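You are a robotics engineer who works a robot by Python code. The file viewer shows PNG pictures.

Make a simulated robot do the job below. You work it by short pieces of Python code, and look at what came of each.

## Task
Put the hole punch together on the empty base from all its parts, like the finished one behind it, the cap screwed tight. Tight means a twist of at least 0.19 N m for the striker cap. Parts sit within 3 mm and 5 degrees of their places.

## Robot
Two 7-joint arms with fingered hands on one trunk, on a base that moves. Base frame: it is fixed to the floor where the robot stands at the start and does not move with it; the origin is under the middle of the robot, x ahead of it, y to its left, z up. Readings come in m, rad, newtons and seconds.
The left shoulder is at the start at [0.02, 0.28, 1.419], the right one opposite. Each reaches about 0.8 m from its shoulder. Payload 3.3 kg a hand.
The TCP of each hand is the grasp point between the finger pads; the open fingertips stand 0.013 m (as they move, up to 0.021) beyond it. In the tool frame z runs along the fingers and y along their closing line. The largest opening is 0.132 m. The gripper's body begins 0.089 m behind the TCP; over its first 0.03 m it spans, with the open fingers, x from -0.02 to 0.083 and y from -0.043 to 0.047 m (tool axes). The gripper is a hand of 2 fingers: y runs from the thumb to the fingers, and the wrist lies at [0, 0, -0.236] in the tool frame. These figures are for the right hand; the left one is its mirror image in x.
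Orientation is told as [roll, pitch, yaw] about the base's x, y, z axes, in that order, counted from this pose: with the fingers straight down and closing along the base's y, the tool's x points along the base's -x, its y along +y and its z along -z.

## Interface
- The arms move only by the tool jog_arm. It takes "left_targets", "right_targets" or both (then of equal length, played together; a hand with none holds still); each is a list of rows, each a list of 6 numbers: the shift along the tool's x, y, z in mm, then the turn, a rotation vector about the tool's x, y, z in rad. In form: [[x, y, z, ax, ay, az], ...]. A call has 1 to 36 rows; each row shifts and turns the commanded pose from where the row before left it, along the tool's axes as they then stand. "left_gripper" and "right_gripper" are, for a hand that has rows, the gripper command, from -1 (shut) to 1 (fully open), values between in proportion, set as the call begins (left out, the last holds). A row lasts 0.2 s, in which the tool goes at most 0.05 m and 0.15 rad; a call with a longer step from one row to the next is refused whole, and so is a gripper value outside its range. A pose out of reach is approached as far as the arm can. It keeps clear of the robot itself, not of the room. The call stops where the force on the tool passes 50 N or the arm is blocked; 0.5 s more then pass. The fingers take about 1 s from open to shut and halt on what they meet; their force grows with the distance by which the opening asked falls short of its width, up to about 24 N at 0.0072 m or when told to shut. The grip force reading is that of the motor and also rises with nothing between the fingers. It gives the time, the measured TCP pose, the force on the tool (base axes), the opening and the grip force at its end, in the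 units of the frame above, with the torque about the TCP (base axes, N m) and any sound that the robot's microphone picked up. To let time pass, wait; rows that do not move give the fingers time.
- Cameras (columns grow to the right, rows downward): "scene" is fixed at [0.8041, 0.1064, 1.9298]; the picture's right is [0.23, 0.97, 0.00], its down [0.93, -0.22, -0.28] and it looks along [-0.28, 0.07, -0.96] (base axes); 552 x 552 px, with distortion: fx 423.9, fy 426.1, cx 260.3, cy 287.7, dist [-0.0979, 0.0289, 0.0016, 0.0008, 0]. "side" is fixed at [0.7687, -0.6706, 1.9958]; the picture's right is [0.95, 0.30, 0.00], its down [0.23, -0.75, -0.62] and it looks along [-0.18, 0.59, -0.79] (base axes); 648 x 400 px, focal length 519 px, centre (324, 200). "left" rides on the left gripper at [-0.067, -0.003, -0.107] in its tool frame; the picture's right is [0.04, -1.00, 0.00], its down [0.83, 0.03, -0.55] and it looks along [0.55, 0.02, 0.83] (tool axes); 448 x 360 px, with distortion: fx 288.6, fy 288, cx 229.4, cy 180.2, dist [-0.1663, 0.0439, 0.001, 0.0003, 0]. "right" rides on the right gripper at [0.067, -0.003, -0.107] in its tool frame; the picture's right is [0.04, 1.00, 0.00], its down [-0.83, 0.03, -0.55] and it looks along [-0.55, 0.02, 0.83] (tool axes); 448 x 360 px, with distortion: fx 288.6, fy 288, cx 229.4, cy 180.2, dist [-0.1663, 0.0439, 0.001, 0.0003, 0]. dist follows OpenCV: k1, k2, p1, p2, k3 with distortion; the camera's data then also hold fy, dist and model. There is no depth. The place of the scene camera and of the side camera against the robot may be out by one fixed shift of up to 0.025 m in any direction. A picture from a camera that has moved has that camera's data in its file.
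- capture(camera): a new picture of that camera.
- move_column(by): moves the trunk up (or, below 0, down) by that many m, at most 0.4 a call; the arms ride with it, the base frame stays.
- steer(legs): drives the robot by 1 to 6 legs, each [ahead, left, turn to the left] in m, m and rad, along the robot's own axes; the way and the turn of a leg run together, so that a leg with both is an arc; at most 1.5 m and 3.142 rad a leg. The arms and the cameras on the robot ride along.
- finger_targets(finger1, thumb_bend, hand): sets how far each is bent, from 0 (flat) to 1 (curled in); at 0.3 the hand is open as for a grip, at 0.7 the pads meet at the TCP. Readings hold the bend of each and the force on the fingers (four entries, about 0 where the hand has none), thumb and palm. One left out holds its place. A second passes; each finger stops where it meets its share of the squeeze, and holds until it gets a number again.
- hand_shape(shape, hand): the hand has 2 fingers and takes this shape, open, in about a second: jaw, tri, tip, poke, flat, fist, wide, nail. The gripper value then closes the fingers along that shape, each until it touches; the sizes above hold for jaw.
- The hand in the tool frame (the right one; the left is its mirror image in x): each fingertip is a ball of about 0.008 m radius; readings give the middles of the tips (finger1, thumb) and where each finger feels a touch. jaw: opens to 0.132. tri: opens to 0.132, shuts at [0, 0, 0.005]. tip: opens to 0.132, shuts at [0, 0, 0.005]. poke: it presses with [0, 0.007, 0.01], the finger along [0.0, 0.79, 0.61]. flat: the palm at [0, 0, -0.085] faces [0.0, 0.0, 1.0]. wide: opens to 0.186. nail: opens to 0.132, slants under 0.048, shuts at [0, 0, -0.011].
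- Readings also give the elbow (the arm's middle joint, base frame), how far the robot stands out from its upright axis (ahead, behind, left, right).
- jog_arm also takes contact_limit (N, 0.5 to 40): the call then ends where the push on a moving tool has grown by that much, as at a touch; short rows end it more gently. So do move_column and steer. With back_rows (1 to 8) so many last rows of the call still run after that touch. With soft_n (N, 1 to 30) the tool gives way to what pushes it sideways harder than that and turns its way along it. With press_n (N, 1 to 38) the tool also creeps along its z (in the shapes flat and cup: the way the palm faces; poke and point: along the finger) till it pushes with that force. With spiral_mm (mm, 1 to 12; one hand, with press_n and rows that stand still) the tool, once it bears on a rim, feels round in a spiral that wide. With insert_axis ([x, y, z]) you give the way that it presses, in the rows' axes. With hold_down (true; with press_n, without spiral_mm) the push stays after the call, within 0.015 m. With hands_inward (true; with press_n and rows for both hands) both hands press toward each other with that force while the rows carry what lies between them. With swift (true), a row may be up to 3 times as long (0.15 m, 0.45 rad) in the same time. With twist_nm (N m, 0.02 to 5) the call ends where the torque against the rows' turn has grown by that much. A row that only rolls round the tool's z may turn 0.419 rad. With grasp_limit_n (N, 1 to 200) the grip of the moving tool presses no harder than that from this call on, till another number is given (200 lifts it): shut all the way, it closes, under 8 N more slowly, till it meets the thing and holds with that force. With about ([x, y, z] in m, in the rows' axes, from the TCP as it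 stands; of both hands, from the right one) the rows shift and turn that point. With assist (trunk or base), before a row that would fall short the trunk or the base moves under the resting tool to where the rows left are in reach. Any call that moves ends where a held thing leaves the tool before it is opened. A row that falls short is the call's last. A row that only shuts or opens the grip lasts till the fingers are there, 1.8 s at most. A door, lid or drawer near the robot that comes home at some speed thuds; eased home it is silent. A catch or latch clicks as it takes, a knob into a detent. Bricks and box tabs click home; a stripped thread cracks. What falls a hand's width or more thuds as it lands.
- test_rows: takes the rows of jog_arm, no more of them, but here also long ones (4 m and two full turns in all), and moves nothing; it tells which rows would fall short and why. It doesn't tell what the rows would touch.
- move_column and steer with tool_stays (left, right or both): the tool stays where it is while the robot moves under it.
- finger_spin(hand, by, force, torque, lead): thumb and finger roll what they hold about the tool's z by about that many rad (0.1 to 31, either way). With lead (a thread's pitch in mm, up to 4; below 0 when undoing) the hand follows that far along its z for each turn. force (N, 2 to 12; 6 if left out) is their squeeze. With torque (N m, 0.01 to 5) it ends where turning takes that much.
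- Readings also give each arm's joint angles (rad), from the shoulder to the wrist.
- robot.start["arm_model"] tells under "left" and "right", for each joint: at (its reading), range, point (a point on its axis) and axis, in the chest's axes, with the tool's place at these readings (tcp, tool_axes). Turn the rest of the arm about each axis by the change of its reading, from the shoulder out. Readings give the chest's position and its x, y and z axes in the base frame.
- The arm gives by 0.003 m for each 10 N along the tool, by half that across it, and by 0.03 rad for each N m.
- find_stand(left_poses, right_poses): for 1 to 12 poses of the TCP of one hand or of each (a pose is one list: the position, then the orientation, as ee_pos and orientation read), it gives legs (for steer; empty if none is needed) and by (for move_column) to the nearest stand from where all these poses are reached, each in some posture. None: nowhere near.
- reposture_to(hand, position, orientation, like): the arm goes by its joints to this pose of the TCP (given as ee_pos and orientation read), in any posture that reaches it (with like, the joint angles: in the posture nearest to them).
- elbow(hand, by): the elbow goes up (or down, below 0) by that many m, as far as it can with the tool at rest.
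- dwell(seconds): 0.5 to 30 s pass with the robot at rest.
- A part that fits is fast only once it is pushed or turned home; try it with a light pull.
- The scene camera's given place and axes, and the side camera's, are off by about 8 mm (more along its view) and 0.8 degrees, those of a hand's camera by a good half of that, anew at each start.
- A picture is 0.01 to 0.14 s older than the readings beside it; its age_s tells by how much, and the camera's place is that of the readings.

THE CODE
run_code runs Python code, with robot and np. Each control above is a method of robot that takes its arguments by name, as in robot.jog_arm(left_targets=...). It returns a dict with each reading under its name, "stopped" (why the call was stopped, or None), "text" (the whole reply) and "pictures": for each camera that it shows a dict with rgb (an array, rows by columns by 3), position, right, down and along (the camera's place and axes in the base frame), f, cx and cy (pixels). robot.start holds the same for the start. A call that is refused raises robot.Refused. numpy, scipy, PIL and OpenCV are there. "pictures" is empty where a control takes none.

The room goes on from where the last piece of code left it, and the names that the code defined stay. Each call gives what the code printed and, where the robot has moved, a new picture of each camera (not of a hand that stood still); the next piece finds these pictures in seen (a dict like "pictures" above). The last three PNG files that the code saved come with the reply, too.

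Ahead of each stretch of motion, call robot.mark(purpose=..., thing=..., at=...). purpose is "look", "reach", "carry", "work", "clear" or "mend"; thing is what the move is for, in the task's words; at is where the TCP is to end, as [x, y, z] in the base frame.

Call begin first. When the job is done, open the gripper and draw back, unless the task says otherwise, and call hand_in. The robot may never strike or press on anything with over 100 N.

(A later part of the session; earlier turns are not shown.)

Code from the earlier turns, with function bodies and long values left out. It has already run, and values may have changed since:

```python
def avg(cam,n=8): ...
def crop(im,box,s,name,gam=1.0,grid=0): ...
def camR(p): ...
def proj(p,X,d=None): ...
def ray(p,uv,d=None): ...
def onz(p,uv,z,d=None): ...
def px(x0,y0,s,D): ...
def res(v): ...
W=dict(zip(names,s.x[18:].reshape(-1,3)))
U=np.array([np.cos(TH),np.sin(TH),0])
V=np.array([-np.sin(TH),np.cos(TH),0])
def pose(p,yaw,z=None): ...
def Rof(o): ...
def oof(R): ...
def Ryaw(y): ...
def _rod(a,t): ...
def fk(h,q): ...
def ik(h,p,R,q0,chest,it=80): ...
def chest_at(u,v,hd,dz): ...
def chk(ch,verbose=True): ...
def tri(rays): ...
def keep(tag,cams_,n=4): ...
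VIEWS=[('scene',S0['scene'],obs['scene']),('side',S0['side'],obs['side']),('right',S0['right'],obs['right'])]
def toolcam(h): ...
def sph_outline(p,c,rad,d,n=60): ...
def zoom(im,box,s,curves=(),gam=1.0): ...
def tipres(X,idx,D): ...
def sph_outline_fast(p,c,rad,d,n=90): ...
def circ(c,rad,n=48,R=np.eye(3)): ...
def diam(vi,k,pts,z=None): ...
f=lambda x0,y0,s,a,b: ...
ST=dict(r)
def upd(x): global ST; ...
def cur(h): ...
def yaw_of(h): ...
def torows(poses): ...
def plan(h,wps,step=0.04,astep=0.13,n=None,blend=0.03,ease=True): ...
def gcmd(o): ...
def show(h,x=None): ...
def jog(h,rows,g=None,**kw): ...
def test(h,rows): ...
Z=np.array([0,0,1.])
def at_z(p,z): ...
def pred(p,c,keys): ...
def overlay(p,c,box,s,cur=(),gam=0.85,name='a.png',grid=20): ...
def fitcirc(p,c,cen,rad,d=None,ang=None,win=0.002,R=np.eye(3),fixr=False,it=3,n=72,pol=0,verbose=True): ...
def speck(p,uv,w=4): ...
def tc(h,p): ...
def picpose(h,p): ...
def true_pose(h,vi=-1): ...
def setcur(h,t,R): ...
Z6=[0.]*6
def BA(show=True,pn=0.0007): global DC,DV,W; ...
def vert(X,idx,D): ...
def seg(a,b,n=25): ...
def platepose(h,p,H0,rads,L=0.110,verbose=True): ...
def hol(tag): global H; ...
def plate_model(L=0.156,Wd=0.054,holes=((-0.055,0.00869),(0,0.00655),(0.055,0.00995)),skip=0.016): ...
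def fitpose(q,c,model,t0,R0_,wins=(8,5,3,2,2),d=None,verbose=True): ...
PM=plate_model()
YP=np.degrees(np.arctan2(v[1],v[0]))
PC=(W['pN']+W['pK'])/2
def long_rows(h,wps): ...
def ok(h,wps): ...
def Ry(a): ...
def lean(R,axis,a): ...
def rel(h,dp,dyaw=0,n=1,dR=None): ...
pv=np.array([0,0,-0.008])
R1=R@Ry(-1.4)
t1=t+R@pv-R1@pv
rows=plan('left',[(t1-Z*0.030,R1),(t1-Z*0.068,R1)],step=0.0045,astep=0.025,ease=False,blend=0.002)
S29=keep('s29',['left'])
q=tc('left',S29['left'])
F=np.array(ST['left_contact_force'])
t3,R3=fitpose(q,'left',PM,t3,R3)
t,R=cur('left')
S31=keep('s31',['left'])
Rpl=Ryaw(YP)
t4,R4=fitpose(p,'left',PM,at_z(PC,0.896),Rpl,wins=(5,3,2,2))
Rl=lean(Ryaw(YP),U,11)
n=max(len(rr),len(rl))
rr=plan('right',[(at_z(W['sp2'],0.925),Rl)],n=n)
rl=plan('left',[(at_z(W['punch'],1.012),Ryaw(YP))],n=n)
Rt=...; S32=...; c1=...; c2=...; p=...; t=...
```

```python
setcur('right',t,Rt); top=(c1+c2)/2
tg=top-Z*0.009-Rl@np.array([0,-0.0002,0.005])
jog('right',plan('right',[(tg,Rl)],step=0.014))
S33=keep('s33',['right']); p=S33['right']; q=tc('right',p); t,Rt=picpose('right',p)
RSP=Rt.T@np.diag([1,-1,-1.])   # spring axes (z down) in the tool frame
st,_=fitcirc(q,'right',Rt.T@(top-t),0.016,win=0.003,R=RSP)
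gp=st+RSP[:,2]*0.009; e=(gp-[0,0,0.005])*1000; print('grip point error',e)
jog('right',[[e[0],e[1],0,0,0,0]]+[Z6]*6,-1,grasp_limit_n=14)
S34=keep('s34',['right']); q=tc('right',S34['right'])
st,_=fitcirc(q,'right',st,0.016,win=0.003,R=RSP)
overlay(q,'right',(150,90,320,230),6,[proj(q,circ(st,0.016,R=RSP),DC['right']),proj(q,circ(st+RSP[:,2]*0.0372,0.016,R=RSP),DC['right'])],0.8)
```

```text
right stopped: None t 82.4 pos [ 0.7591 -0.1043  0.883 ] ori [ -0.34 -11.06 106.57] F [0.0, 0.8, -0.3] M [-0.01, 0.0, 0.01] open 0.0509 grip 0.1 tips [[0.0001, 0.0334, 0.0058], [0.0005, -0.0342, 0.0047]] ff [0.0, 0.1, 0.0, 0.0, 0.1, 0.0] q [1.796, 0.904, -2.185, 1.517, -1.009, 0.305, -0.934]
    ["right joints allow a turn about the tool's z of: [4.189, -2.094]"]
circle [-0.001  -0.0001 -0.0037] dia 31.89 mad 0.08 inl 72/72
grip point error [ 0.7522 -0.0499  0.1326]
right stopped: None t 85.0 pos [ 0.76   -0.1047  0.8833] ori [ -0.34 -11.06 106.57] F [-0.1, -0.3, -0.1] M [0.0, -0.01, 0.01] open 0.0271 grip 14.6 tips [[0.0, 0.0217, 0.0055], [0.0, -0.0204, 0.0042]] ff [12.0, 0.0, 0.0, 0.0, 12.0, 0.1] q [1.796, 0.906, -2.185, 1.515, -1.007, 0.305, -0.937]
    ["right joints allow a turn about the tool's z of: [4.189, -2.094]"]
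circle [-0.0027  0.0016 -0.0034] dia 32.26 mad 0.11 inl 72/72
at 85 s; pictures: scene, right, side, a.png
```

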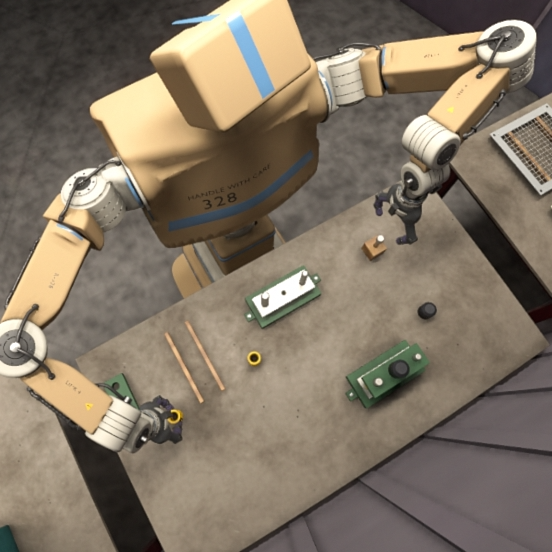

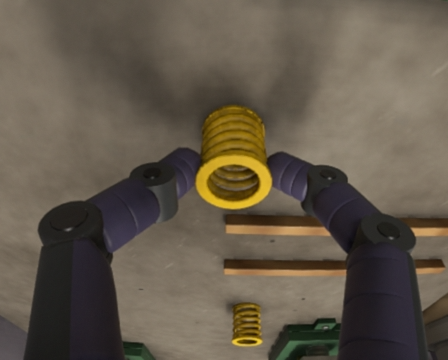

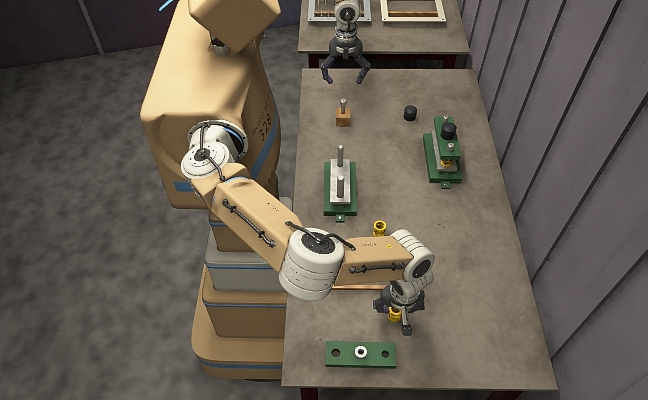

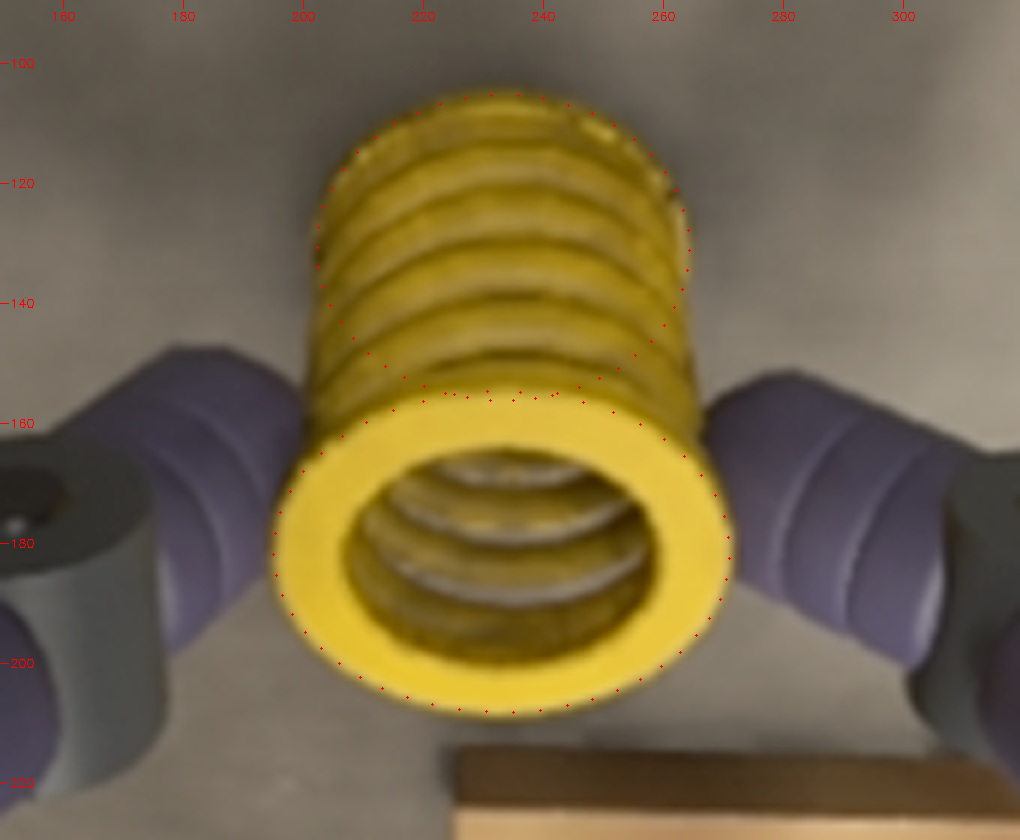

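```python
def spring_pose(q,st,RSP,Hs=0.0372):
    top,r1=fitcirc(q,'right',st,0.016,win=0.002,R=RSP,verbose=False)
    o,v=ray(q,proj(q,top,DC['right'])[0],DC['right']); top=o+(top-o)*0.01592/r1
    top,r1=fitcirc(q,'right',top,0.016,win=0.0015,R=RSP,verbose=False)
    a=np.degrees(np.arctan2(*(RSP.T@np.array([1,0,0]))[[1,0]]))
    bot,_=fitcirc(q,'right',top+RSP[:,2]*Hs,0.0161,ang=a+np.arange(-70,71,4),fixr=True,R=RSP,win=0.002,verbose=False)
    ax=(bot-top)/np.linalg.norm(bot-top); print('spring top',top*1000,'bot',bot*1000,'dia %.2f'%(r1*2000),'axis off deg',np.degrees(RSP.T@ax)[:2])
    return top,bot
st,sb=spring_pose(q,st,RSP)
p0,_=cur('right'); tg=W['pN']+Z*0.016-Rl@sb
rows=plan('right',[(p0+Z*0.05,Rl),(at_z(p0*0.45+tg*0.55,tg[2]),Rl),(tg,Rl)],step=0.035)
t=test('right',rows)
if t.startswith('every'):
    robot.mark(purpose='carry',thing='spring',at=[float(tg[0]),float(tg[1]),0.93])
    jog('right',rows)
    S35=keep('s35',['right']); p=S35['right']; q=tc('right',p); st,sb=spring_pose(q,st,RSP)
    overlay(p,'right',(140,0,330,230),5,[proj(p,circ(W['pN'],0.0055),DC['right']),proj(p,circ(W['pK'],0.0072),DC['right']),proj(p,circ(at_z(PC,0.896),0.0065),DC['right']),proj(p,circ(at_z(W['pN'],0.896),0.0087),DC['right'])],0.8)
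```

```text
spring top [-1.6898  1.5661 -4.747 ] bot [ 4.4006  1.5837 31.9694] dia 31.83 axis off deg [-0.426  -1.7347]
test: every row is in reach
right fingertips at the last pose, as now bent (base frame): [[0.488, 0.268, 1.016], [0.528, 0.28, 1.017]]
right stopped: None t 88.8 pos [0.5083 0.2732 1.0218] ori [  0.17 -10.94 107.14] F [-0.2, 0.5, -1.0] M [0.03, 0.02, -0.03] open 0.0267 grip 14.1 tips [[0.0, 0.0217, 0.0055], [0.0, -0.0204, 0.0042]] ff [11.9, 0.1, 0.0, 0.0, 11.8, 0.0] q [2.0, -0.131, -1.663, 1.784, -1.145, 0.293, 0.426]
    ["right joints allow a turn about the tool's z of: [2.618, -3.491]"]
spring top [-1.7431  1.3008 -4.7936] bot [ 5.0676  1.3686 31.78  ] dia 31.85 axis off deg [-0.1773 -0.6294]
at 89 s; pictures: scene, right, side, a.png
```

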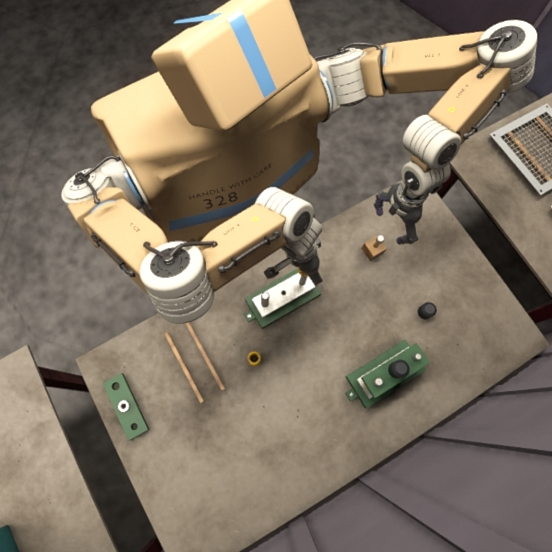

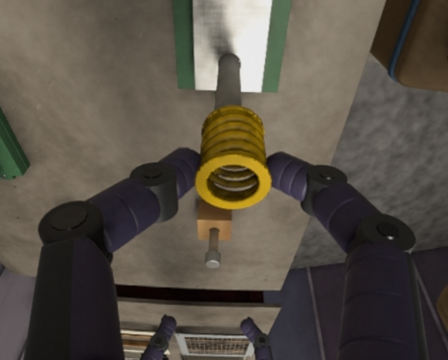

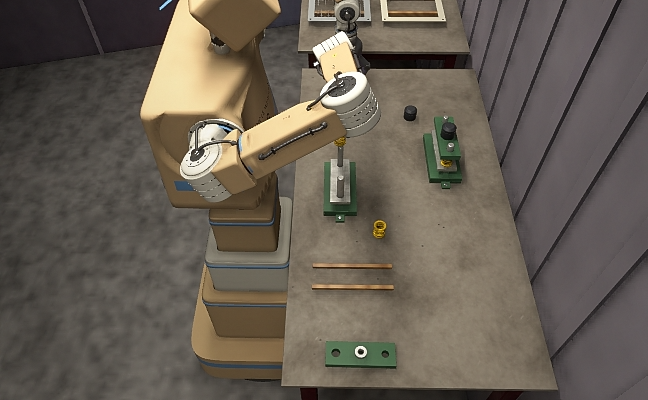

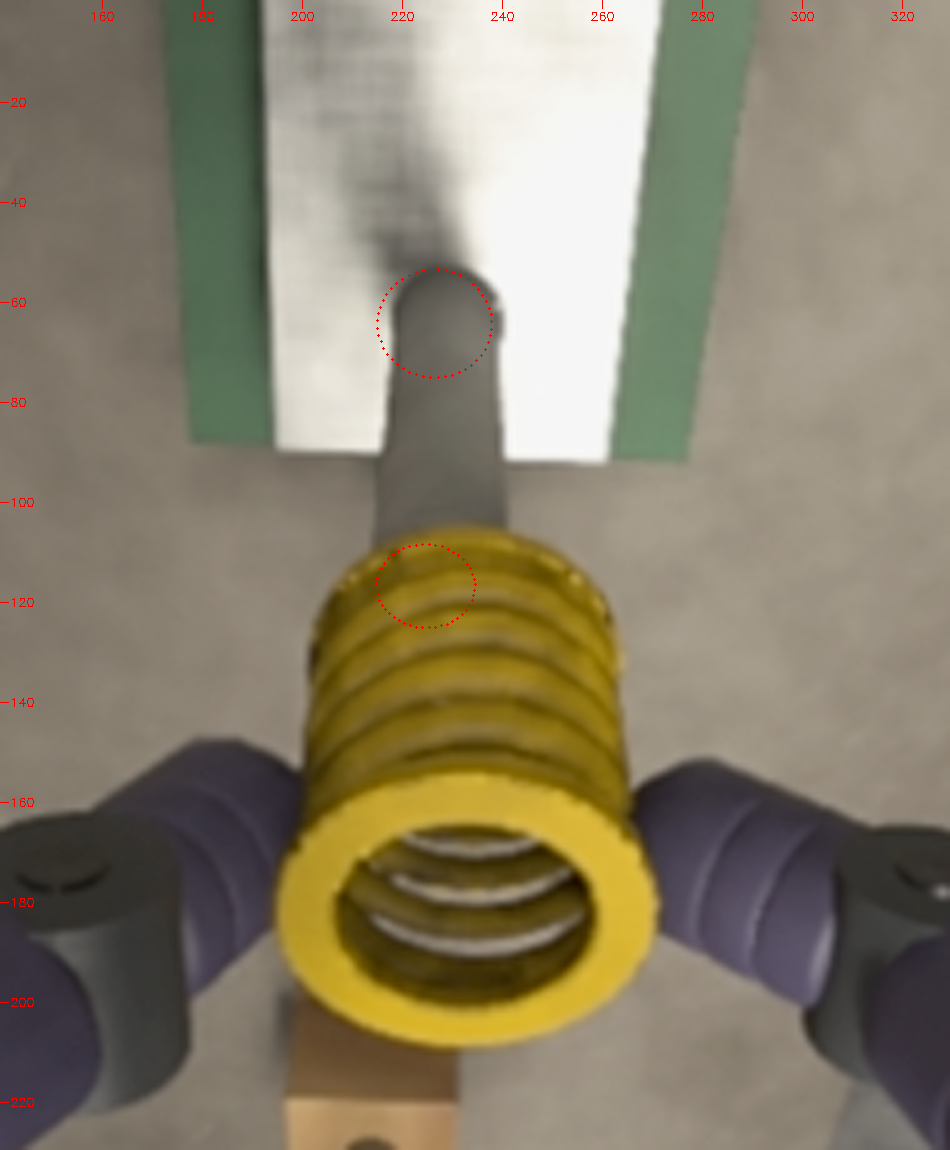

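```python
p=S32['right']; o={}
o['sp2']=proj(p,top,DC['right'])[0]
for k in('d2','d3','d7','d8'):
    uv=proj(p,W[k],DC['right'])[0]
    if k in('d2','d3'): o[k]=speck(p,uv,3)
c2,_=fitcirc(p,'right',W['sp1'],0.016,win=0.003); o['sp1']=proj(p,c2,DC['right'])[0]
VIEWS.append(('right',p,o))
p=S35['right']; o=px(140,0,5,dict(bFL=(190,443),bNL=(688,461)))
c2,_=fitcirc(p,'right',W['punch']-U*0.002,0.008,win=0.003); o['punch']=proj(p,c2,DC['right'])[0]
VIEWS.append(('right',p,o)); BA(['pN','bFL','bNL','punch','sp1','sp2'])
t,Rt=true_pose('right'); print(t,np.degrees(oof(Rt)))
st,sb=spring_pose(q,st,RSP)
e=W['pN']-(t+Rt@sb); print('err u,v,z',e@U*1000,e@V*1000,e[2]*1000,'axis',Rt@(sb-st)/0.0372)
d=DC['right']+DV[-1]
overlay(p,'right',(170,20,290,290),4,[proj(p,circ(at_z(W['pN'],z),0.008),d) for z in(0.896,0.93,0.96)]+[proj(p,circ(W['punch'],0.009),d)],0.8)
```

```text
circle [0.6643 0.1152 0.8874] dia 32.57 mad 0.38 inl 30/72
circle [0.4526 0.4936 0.9388] dia 16.93 mad 0.43 inl 29/72
cost 109.3
right [ 0.2469 -0.4144  3.2649 -2.2719 -2.3508  0.9387] sd [0.4 0.5 0.6 1.1 1.3 1.2]
left [ 3.8611  2.6433 -6.2643  1.0963 -5.0331 -1.5033] sd [0.5 0.6 0.6 1.8 1.7 1.6]
view dev [[-0.4, -0.3, -0.1, 0.3, -0.1, 0.1], [-0.4, -0.6, -0.5, 0.1, -0.8, -0.4], [-0.9, 0.3, 0.6, -0.5, -1.3, 0.5]]
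pN [0.5092 0.277  0.9712] [0.4 0.4 0.7] [0.1, 0.1, 0.3, 0.1, 0.0]
bNL [0.4561 0.2969 0.8713] [0.4 0.4 0.7] [0.2, 0.2, 0.5, 0.3, 0.2]
bFL [0.5419 0.3231 0.8712] [0.4 0.4 0.7] [0.5, 0.7, 0.1, 0.2, 0.0, 0.2, 0.2, 0.2]
punch [0.454  0.4954 0.9384] [0.6 0.5 0.9] [0.1, 0.1, 0.1, 0.0, 0.2]
sp1 [0.6653 0.114  0.8876] [0.4 0.4 0.7] [0.2, 0.3, 0.7, 0.2, 0.2, 0.1, 0.2, 0.2]
sp2 [ 0.7585 -0.1037  0.8877] [0.5 0.5 0.7] [0.2, 0.3, 0.1, 0.8, 0.2, 0.1]
[0.5083 0.2746 1.0207] [  0.3216 -11.1002 107.0039]
spring top [-1.5959  1.1616 -4.828 ] bot [ 5.2016  1.222  31.7483] dia 31.84 axis off deg [-0.1724 -0.6527]
err u,v,z 2.94508317723554 0.981473056504375 -17.347365060437546 axis [-0.0097  0.0075 -1.    ]
at 89 s; pictures: a.png
```

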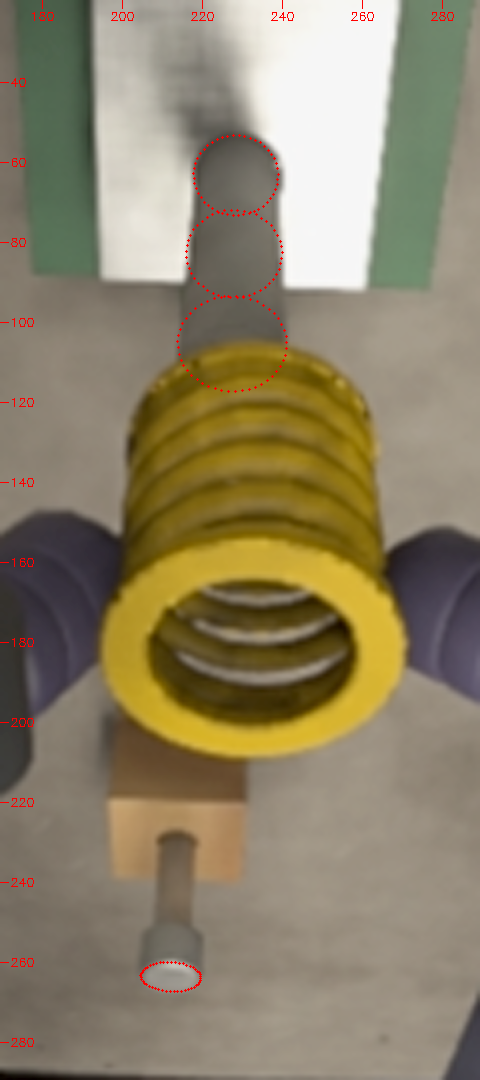

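```python
setcur('right',t,Rt)
t1=t+at_z(e,0)
rows=plan('right',[(t1-Z*0.008,Rt),(t1-Z*0.086,Rt)],step=0.005,ease=False,blend=0.003)
if test('right',rows).startswith('every'):
    jog('right',rows,contact_limit=5)
    S36=keep('s36',['right']); p=S36['right']; q=tc('right',p); t,Rt=picpose('right',p)
    pn=Rt.T@(W['pN']-t); Rw=Rt.T@np.diag([1,-1,-1.])
    c1,r1=fitcirc(q,'right',pn,0.0055,win=0.003,R=Rw,pol=-1,it=4)
    e=Rt@(c1-(st+sb)/2); print('post - spring u,v,z',e@U*1000,e@V*1000,e[2]*1000,'bottom z',(t+Rt@sb)[2])
    overlay(q,'right',(140,40,330,330),4,[proj(q,circ(c1,r1,R=Rw),DC['right']),proj(q,circ(st,0.016,R=RSP),DC['right'])],0.8)
```

```text
test: every row is in reach
right fingertips at the last pose, as now bent (base frame): [[0.49, 0.27, 0.93], [0.53, 0.282, 0.931]]
right stopped: None t 93.4 pos [0.5108 0.2756 0.9343] ori [  0.17 -10.94 107.14] F [-0.5, 0.1, -1.2] M [0.01, 0.0, 0.02] open 0.0267 grip 13.9 tips [[0.0, 0.0217, 0.0055], [0.0, -0.0204, 0.0042]] ff [11.9, 0.1, 0.0, 0.0, 11.9, 0.1] q [1.822, -0.18, -1.84, 1.749, -1.042, 0.105, 0.375]
    ["right joints allow a turn about the tool's z of: [2.793, -1.92]"]
circle [-0.0085  0.0017 -0.0346] dia 11.80 mad 0.21 inl 47/72
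post - spring u,v,z -0.2965634846233289 0.9429813563814992 49.17771474859542 bottom z 0.9034474343261573
at 93 s; pictures: scene, right, side, a.png
```

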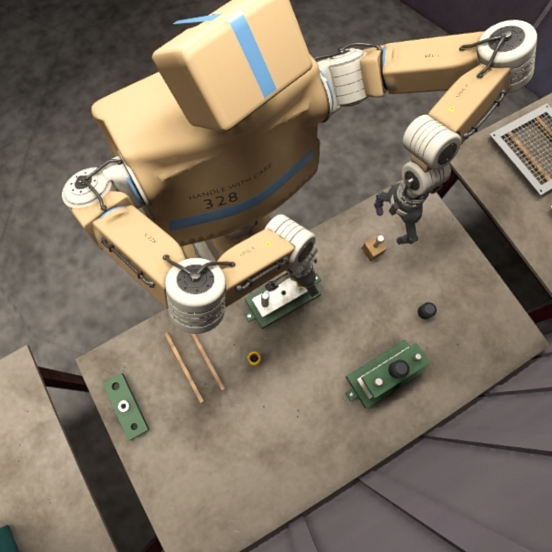

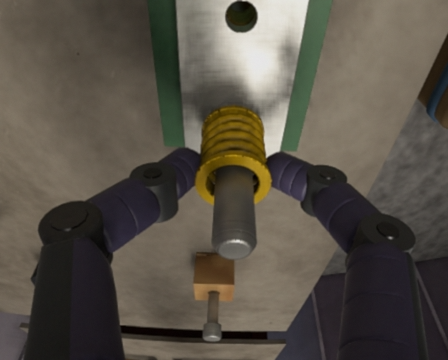

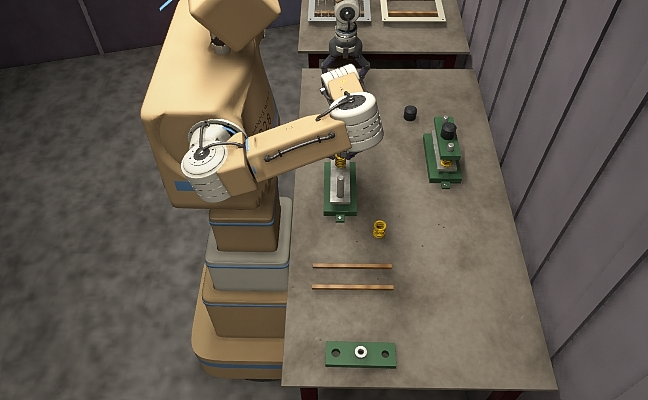

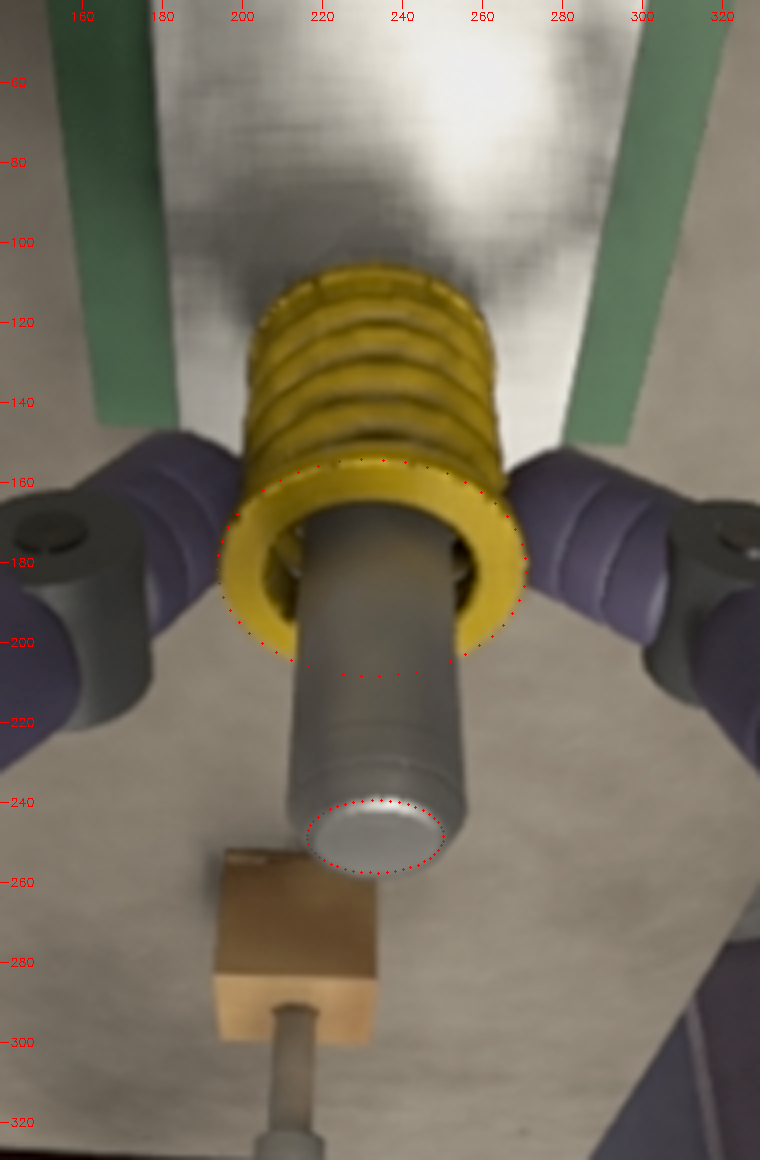

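```python
hc,_=fitcirc(q,'right',Rt.T@(at_z(PC,0.8962)-t),0.0065,win=0.003,R=Rw,pol=1,it=4)
e2=Rt@(hc-(st+sb)/2)+V*0.0551; print('by hole',e2@U*1000,e2@V*1000)
ev=np.clip(e2@V,-0.002,0.002)
rows=rel('right',V*ev-Z*0.002,0,1)+rel('right',-Z*0.010,0,5)
x=jog('right',rows,contact_limit=3.5)
if x['stopped']:
    robot.mark(purpose='clear',thing='spring',at=[0.51,0.277,1.0])
    jog('right',[Z6]*2,gcmd(0.052))
    S37=keep('s37',['right']); p=S37['right']; q=tc('right',p); t,Rt=picpose('right',p)
    Rw=Rt.T@np.diag([1,-1,-1.])
    hc,_=fitcirc(q,'right',Rt.T@(at_z(PC,0.8962)-t),0.0065,win=0.003,R=Rw,pol=1,it=4)
    s2,b2=spring_pose(q,st,Rw)
    e2=Rt@(hc-(s2+b2)/2)+V*0.0551; print('by hole',e2@U*1000,e2@V*1000,'top z',(t+Rt@s2)[2])
```

```text
circle [0.0604 0.0022 0.0284] dia 13.38 mad 0.03 inl 57/72
by hole -0.6470601377212667 0.48383101973178066
right stopped: stopped in row 5 (right hand): the force on the tool changed by as much as was asked; the commanded pose now lies on the row's line, as far along as the tool got t 94.9 pos [0.5117 0.2753 0.9304] ori [  0.17 -11.06 107.14] F [-0.9, 0.5, 1.8] M [-0.01, 0.0, 0.0] open 0.0267 grip 13.7 tips [[0.0, 0.0217, 0.0055], [0.0, -0.0204, 0.0042]] ff [12.5, 0.2, 0.0, 0.0, 12.6, 0.1] q [1.81, -0.18, -1.85, 1.745, -1.037, 0.093, 0.37]
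    ["right joints allow a turn about the tool's z of: [2.793, -1.92]", "stopped in row 5 (right hand): the force on the tool changed by as much as was asked; the commanded pose now lies on the row's line, as far along as the tool got"]
right stopped: None t 96.0 pos [0.5116 0.2755 0.93  ] ori [  0.17 -10.94 107.14] F [0.1, -0.1, 0.6] M [-0.01, 0.0, 0.04] open 0.053 grip 0.1 tips [[-0.0008, 0.0342, 0.005], [-0.0005, -0.0349, 0.0047]] ff [0.0, 0.1, 0.0, 0.0, 0.0, 0.0] q [1.81, -0.183, -1.85, 1.742, -1.037, 0.093, 0.37]
    ["right joints allow a turn about the tool's z of: [2.793, -1.92]"]
circle [0.0593 0.0021 0.0228] dia 13.39 mad 0.03 inl 61/72
spring top [-1.3356  1.0188 -5.4931] bot [ 5.2654  1.0391 31.1222] dia 31.84 axis off deg [-0.5331 -0.8345]
by hole -0.7068762451845585 0.7350908687035265 top z 0.9356688266102894
at 96 s; pictures: scene, right, side
```

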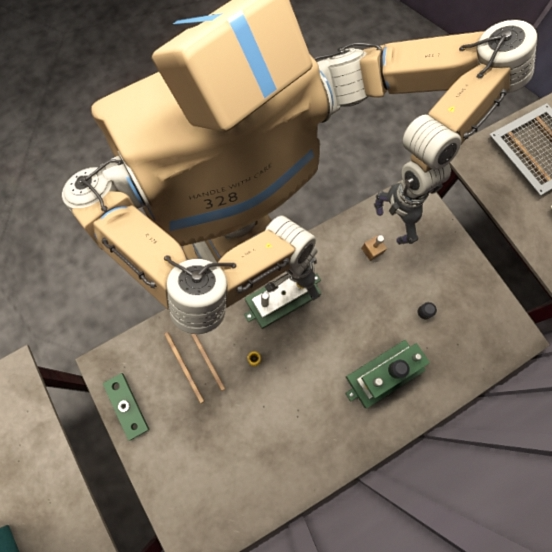

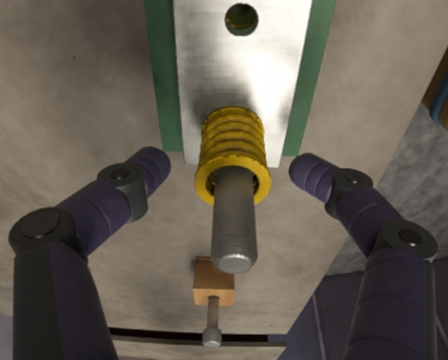

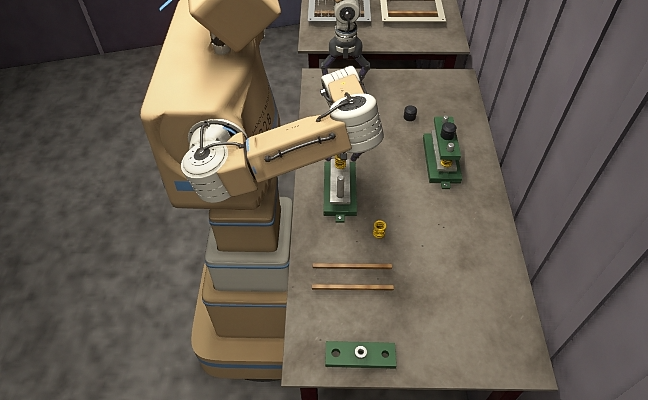

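```python
t,R=cur('right'); Rv=Ryaw(YP)
rows=plan('right',[(at_z(t,1.015),R),(at_z(W['sp1'],1.005)-U*0.02+V*0.02,Rv),(at_z(W['sp1'],0.925),Rv)],step=0.035,blend=0.02)
if test('right',rows).startswith('every'):
    robot.mark(purpose='reach',thing='second spring',at=[float(W['sp1'][0]),float(W['sp1'][1]),0.883])
    jog('right',rows)
    S38=keep('s38',['right']); p=S38['right']
    c1,_=fitcirc(p,'right',W['sp1'],0.016,win=0.003); c2,_=fitcirc(p,'right',c1,0.011,pol=1)
    t,Rt=picpose('right',p); top=(c1+c2)/2; print(t, 'spring top in tool',Rt.T@(top-t))
```

```text
test: every row is in reach
right fingertips at the last pose, as now bent (base frame): [[0.632, 0.104, 0.919], [0.698, 0.124, 0.919]]
right stopped: None t 98.9 pos [0.6642 0.1131 0.9239] ori [ -0.06  -0.06 106.57] F [0.0, -0.5, -0.2] M [0.0, -0.03, -0.01] open 0.053 grip 0.1 tips [[-0.0008, 0.0342, 0.005], [-0.0005, -0.0349, 0.0047]] ff [0.0, 0.0, 0.0, 0.0, 0.1, 0.0] q [1.857, 0.246, -2.016, 1.751, -1.152, 0.188, -0.082]
    ["right joints allow a turn about the tool's z of: [3.142, -3.142]"]
circle [0.6638 0.1151 0.8876] dia 31.68 mad 0.06 inl 72/72
circle [0.6639 0.115  0.8876] dia 21.94 mad 0.10 inl 69/72
[0.6624 0.1148 0.9243] spring top in tool [ 0.0004 -0.0015  0.0367]
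at 99 s; pictures: scene, right, side
```

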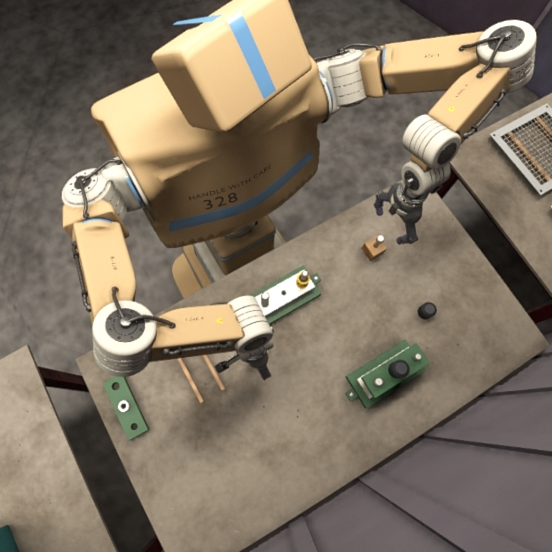

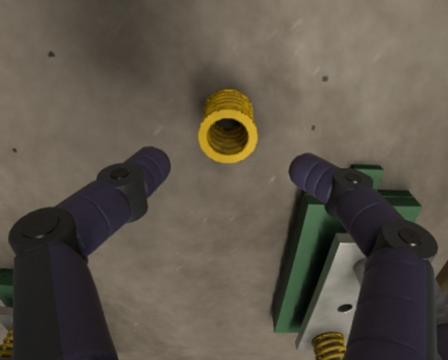

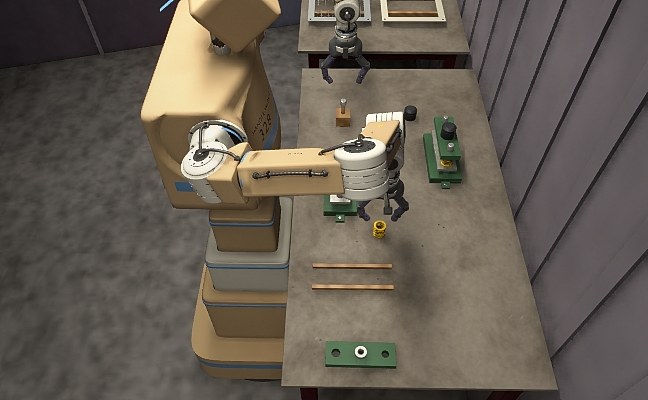

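```python
setcur('right',t,Rt)
tg=top-Z*0.009-Rv@np.array([0,0.0005,0.005])
jog('right',plan('right',[(tg,Rv)],step=0.014))
S39=keep('s39',['right']); p=S39['right']; q=tc('right',p); t,Rt=picpose('right',p)
RSP=Rt.T@np.diag([1,-1,-1.])
st,_=fitcirc(q,'right',Rt.T@(top-t),0.016,win=0.003,R=RSP)
gp=st+RSP[:,2]*0.009; e=(gp-[0,0.0005,0.005])*1000; print('grip point error',e)
x=jog('right',[[e[0]*0.7,e[1]*0.7,0,0,0,0]]+[Z6]*6,-1,grasp_limit_n=14)
S40=keep('s40',['right']); q=tc('right',S40['right']); st,sb=spring_pose(q,st+[0,0.001,0],RSP)
if 0.024<x['right_opening']<0.031:
    p0,_=cur('right'); tg=W['pK']+Z*0.03-Rv@sb
    rows=plan('right',[(at_z(p0,tg[2]),Rv),(tg,Rv)],step=0.035,blend=0.05)
    if test('right',rows).startswith('every'):
        robot.mark(purpose='carry',thing='second spring',at=[float(tg[0]),float(tg[1]),0.93])
        jog('right',rows)
        S41=keep('s41',['right']); p=S41['right']; q=tc('right',p); st,sb=spring_pose(q,st,RSP)
        overlay(p,'right',(140,0,330,260),4,[proj(p,circ(W['pN'],0.0055),DC['right']),proj(p,circ(W['pK'],0.0072),DC['right']),proj(p,circ(at_z(W['pK'],0.898),0.01),DC['right'])],0.8)
```

```text
right stopped: None t 100.1 pos [0.6654 0.1136 0.8844] ori [ -0.06  -0.06 106.57] F [-0.6, -0.1, 0.3] M [0.0, 0.02, 0.01] open 0.053 grip 0.0 tips [[-0.0008, 0.0342, 0.005], [-0.0005, -0.0349, 0.0047]] ff [0.1, 0.0, 0.0, 0.0, 0.0, 0.0] q [1.775, 0.22, -2.08, 1.691, -1.084, 0.124, -0.112]
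    ["right joints allow a turn about the tool's z of: [3.142, -2.967]"]
circle [ 0.0001  0.001  -0.0038] dia 31.69 mad 0.07 inl 71/72
grip point error [0.1917 0.5218 0.2334]
right stopped: None t 102.6 pos [0.6663 0.1137 0.8832] ori [ -0.06  -0.06 106.57] F [0.1, 0.0, 0.6] M [0.0, 0.01, 0.04] open 0.0275 grip 13.8 tips [[-0.0001, 0.0222, 0.0044], [-0.0006, -0.0198, 0.0042]] ff [11.9, 0.0, 0.0, 0.1, 12.3, 0.0] q [1.777, 0.22, -2.079, 1.696, -1.084, 0.122, -0.108]
    ["right joints allow a turn about the tool's z of: [3.142, -2.967]"]
spring top [-0.1324  1.5339 -3.6822] bot [-0.7427  1.1825 33.5211] dia 31.84 axis off deg [ 0.1247 -1.321 ]
test: every row is in reach
right fingertips at the last pose, as now bent (base frame): [[0.521, 0.165, 1.029], [0.561, 0.177, 1.03]]
right stopped: None t 105.0 pos [0.542  0.1701 1.0342] ori [ -0.29   0.06 106.68] F [0.4, -0.4, -0.2] M [-0.02, 0.01, 0.01] open 0.0275 grip 14.3 tips [[-0.0001, 0.0222, 0.0044], [-0.0006, -0.0198, 0.0042]] ff [12.0, 0.1, 0.0, 0.0, 12.0, 0.0] q [2.136, 0.042, -1.731, 2.009, -1.206, 0.429, 0.436]
    ["right joints allow a turn about the tool's z of: [2.618, -3.491]"]
spring top [-0.4074  1.5875 -3.4272] bot [-0.4475  1.2399 33.7733] dia 31.84 axis off deg [ 0.3699 -0.4781]
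at 105 s; pictures: scene, right, side, a.png
```

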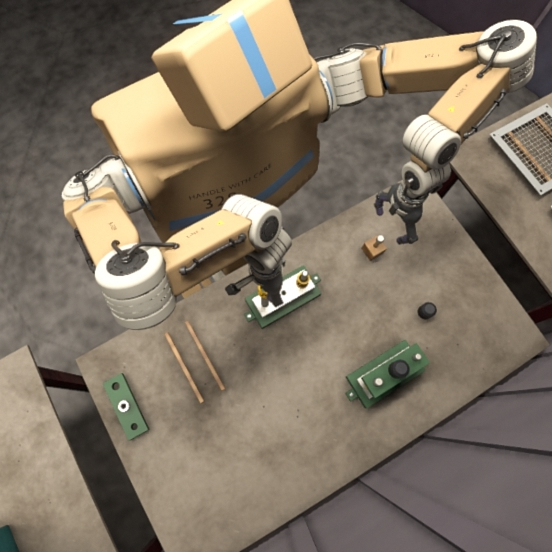

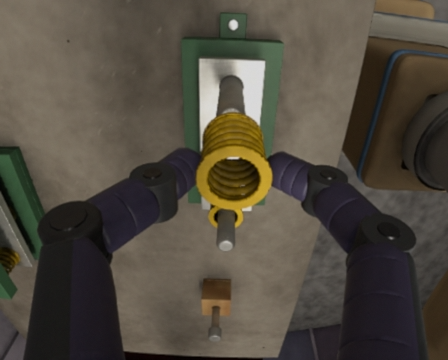

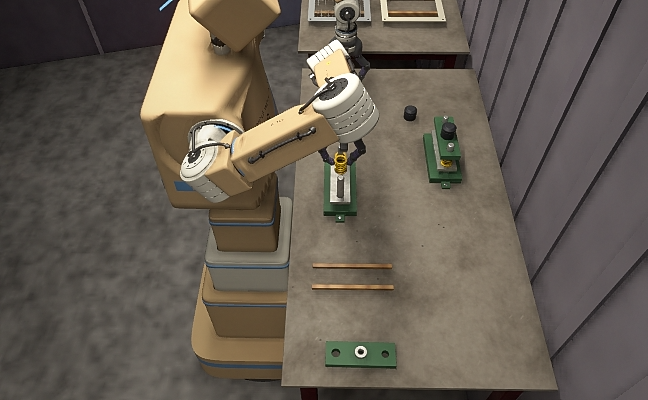

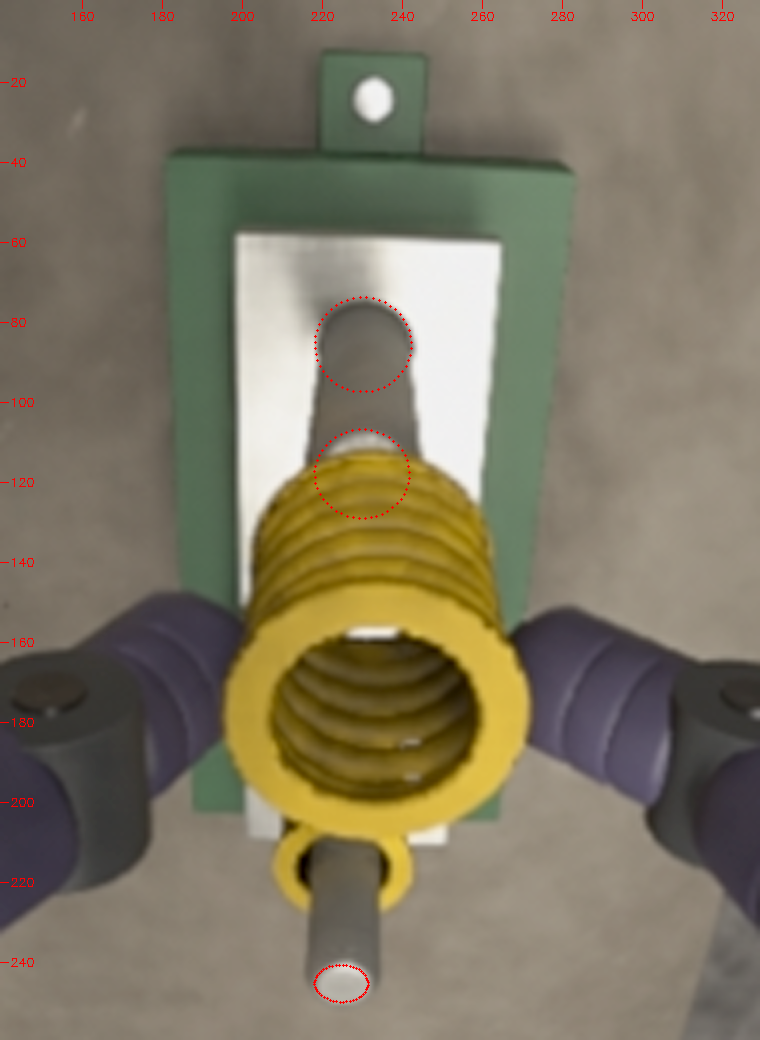

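```python
o=px(140,0,4,dict(scR=(373,99),bFR=(166,157),bNR=(575,173),bFL=(193,811),bNL=(499,819),pN=(342,984)))
VIEWS.append(('right',p,o)); BA(['pN','pK','bFR','bNR','scR'])
t,Rt=true_pose('right'); print(t,np.degrees(oof(Rt)))
st,sb=spring_pose(q,st,RSP)
e=W['pK']-(t+Rt@sb); print('err u,v,z',e@U*1000,e@V*1000,e[2]*1000,'axis',Rt@(sb-st)/0.0372)
setcur('right',t,Rt); t1=t+at_z(e,0)
jog('right',plan('right',[(t1-Z*0.012,Rv),(t1+Z*(e[2]+0.006),Rv)],step=0.008,ease=False,blend=0.003))
rows=rel('right',-Z*0.07,0,14)+rel('right',-Z*0.015,0,7)
x=jog('right',rows,contact_limit=4)
S42=keep('s42',['right']); p=S42['right']; q=tc('right',p); t,Rt=picpose('right',p); print('bottom z',(t+Rt@sb)[2])
```

```text
cost 114.4
right [ 0.302  -0.4392  3.1544 -2.0589 -2.4486  1.0815] sd [0.4 0.5 0.6 1.  1.2 1.2]
left [ 3.9382  2.6031 -6.2278  1.0185 -5.4239 -1.6787] sd [0.5 0.6 0.6 1.8 1.7 1.6]
view dev [[-0.3, -0.5, -0.4, 0.1, -0.8, -0.4], [-0.8, 0.4, 0.6, -0.5, -1.3, 0.5], [-0.2, -0.1, -0.7, 0.4, -0.2, -0.5]]
pK [0.5408 0.1715 0.9711] [0.4 0.4 0.7] [0.1, 0.2, 0.2]
pN [0.5091 0.277  0.9711] [0.3 0.4 0.7] [0.0, 0.1, 0.3, 0.1, 0.1, 0.1]
scR [0.554  0.1268 0.8595] [0.4 0.4 0.9] [0.3, 0.4, 0.5, 0.1, 0.3]
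bNR [0.5082 0.1258 0.8712] [0.4 0.4 0.7] [0.5, 0.1, 0.2, 0.4, 0.1]
bFR [0.5937 0.1517 0.8712] [0.4 0.4 0.7] [0.1, 0.1, 0.4, 0.5]
[0.5408 0.172  1.0338] [ -0.0741  -0.1132 106.6678]
spring top [-0.3125  1.6286 -3.4774] bot [-0.3429  1.2807 33.723 ] dia 31.84 axis off deg [ 0.3746 -0.4639]
err u,v,z 1.0368481343365876 -0.880820617416077 -29.061545497404808 axis [ 0.0094  0.0057 -1.    ]
right stopped: None t 106.2 pos [0.5428 0.1707 1.0117] ori [ -0.06   0.   106.8 ] F [-1.6, -0.6, -0.3] M [0.04, -0.02, 0.02] open 0.0275 grip 14.0 tips [[-0.0001, 0.0222, 0.0044], [-0.0006, -0.0198, 0.0042]] ff [12.0, 0.0, 0.0, 0.0, 12.0, 0.0] q [2.096, 0.024, -1.789, 2.011, -1.166, 0.372, 0.435]
    ["right joints allow a turn about the tool's z of: [2.618, -3.491]"]
right stopped: stopped in row 21 (right hand): the force on the tool changed by as much as was asked; the commanded pose now lies on the row's line, as far along as the tool got t 111.0 pos [0.5435 0.1706 0.9314] ori [ -0.06   0.   106.8 ] F [-0.2, 0.7, 0.8] M [0.05, -0.01, -0.01] open 0.0278 grip 14.2 tips [[0.0014, 0.0218, 0.0042], [-0.0006, -0.0198, 0.0042]] ff [13.0, 0.0, 0.0, 0.1, 13.3, 0.1] q [1.901, -0.033, -1.927, 1.977, -1.115, 0.147, 0.415]
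    ["right joints allow a turn about the tool's z of: [2.618, -3.491]", "stopped in row 21 (right hand): the force on the tool changed by as much as was asked; the commanded pose now lies on the row's line, as far along as the tool got"]
bottom z 0.8978255132819453
at 111 s; pictures: scene, right, side
```

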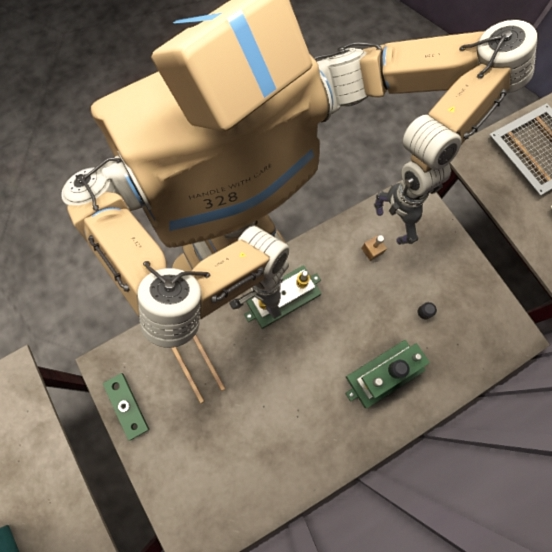

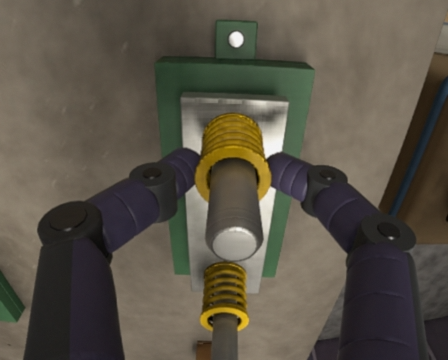

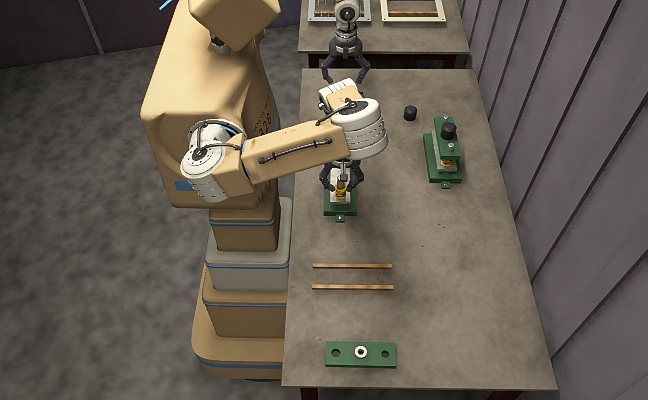

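```python
robot.mark(purpose='clear',thing='second spring',at=[0.542,0.171,1.0])
jog('right',[Z6]*2,gcmd(0.052))
t,R=cur('right'); v=W['tS']-W['tB']; yt=np.degrees(np.arctan2(v[1],v[0])); tcn=(W['tS']+W['tB'])/2; print(yt,tcn)
rows=plan('right',[(at_z(t,1.005),Rv),(at_z(t*0.3+tcn*0.7,0.995),Ryaw(40)),(at_z(tcn,0.92),Ryaw(yt))],step=0.04,blend=0.02)
if test('right',rows).startswith('every'):
    robot.mark(purpose='reach',thing='top plate',at=[float(tcn[0]),float(tcn[1]),0.864])
    jog('right',rows,gcmd(0.074))
    S43=keep('s43',['right']); p=S43['right']
    for k,r_ in(('tB',0.01),('tS',0.0085),('neck',0.0065),('neck',0.014)): fitcirc(p,'right',W[k],r_,win=0.003,it=4)
    overlay(p,'right',(120,0,340,250),5,[proj(p,circ(W[k],r_),DC['right']) for k,r_ in(('tB',0.01),('tS',0.0085),('neck',0.0065),('neck',0.014))],0.7)
```

```text
right stopped: None t 112.1 pos [0.5432 0.1704 0.9312] ori [ -0.06   0.   106.8 ] F [0.7, -0.4, -0.4] M [-0.02, 0.01, 0.02] open 0.0524 grip 0.0 tips [[0.0004, 0.034, 0.0052], [-0.001, -0.0352, 0.0058]] ff [0.0, 0.1, 0.1, 0.1, 0.1, 0.0] q [1.899, -0.033, -1.929, 1.977, -1.115, 0.147, 0.415]
    ["right joints allow a turn about the tool's z of: [2.618, -3.491]"]
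16.242031355866054 [ 0.7051 -0.223   0.8652]
test: every row is in reach
right fingertips at the last pose, as now bent (base frame): [[0.696, -0.19, 0.915], [0.715, -0.256, 0.915]]
right stopped: None t 115.8 pos [ 0.7064 -0.2243  0.919 ] ori [ 0.06  0.34 16.56] F [-1.6, 0.1, 0.4] M [0.02, -0.02, 0.01] open 0.0735 grip 0.1 tips [[0.0, 0.0454, 0.0048], [0.0002, -0.0452, 0.0054]] ff [0.0, 0.0, 0.0, 0.1, 0.1, 0.0] q [2.077, 1.227, -2.279, 1.808, -1.3, 0.101, 0.541]
    ["right joints allow a turn about the tool's z of: [2.443, -3.491]"]
circle [ 0.654  -0.2381  0.8652] dia 19.96 mad 0.06 inl 72/72
circle [ 0.7595 -0.2077  0.8652] dia 16.50 mad 0.06 inl 72/72
circle [ 0.7072 -0.2227  0.8751] dia 14.30 mad 0.06 inl 66/72
circle [ 0.7069 -0.2228  0.8751] dia 26.60 mad 0.05 inl 72/72
at 116 s; pictures: scene, right, side, a.png
```

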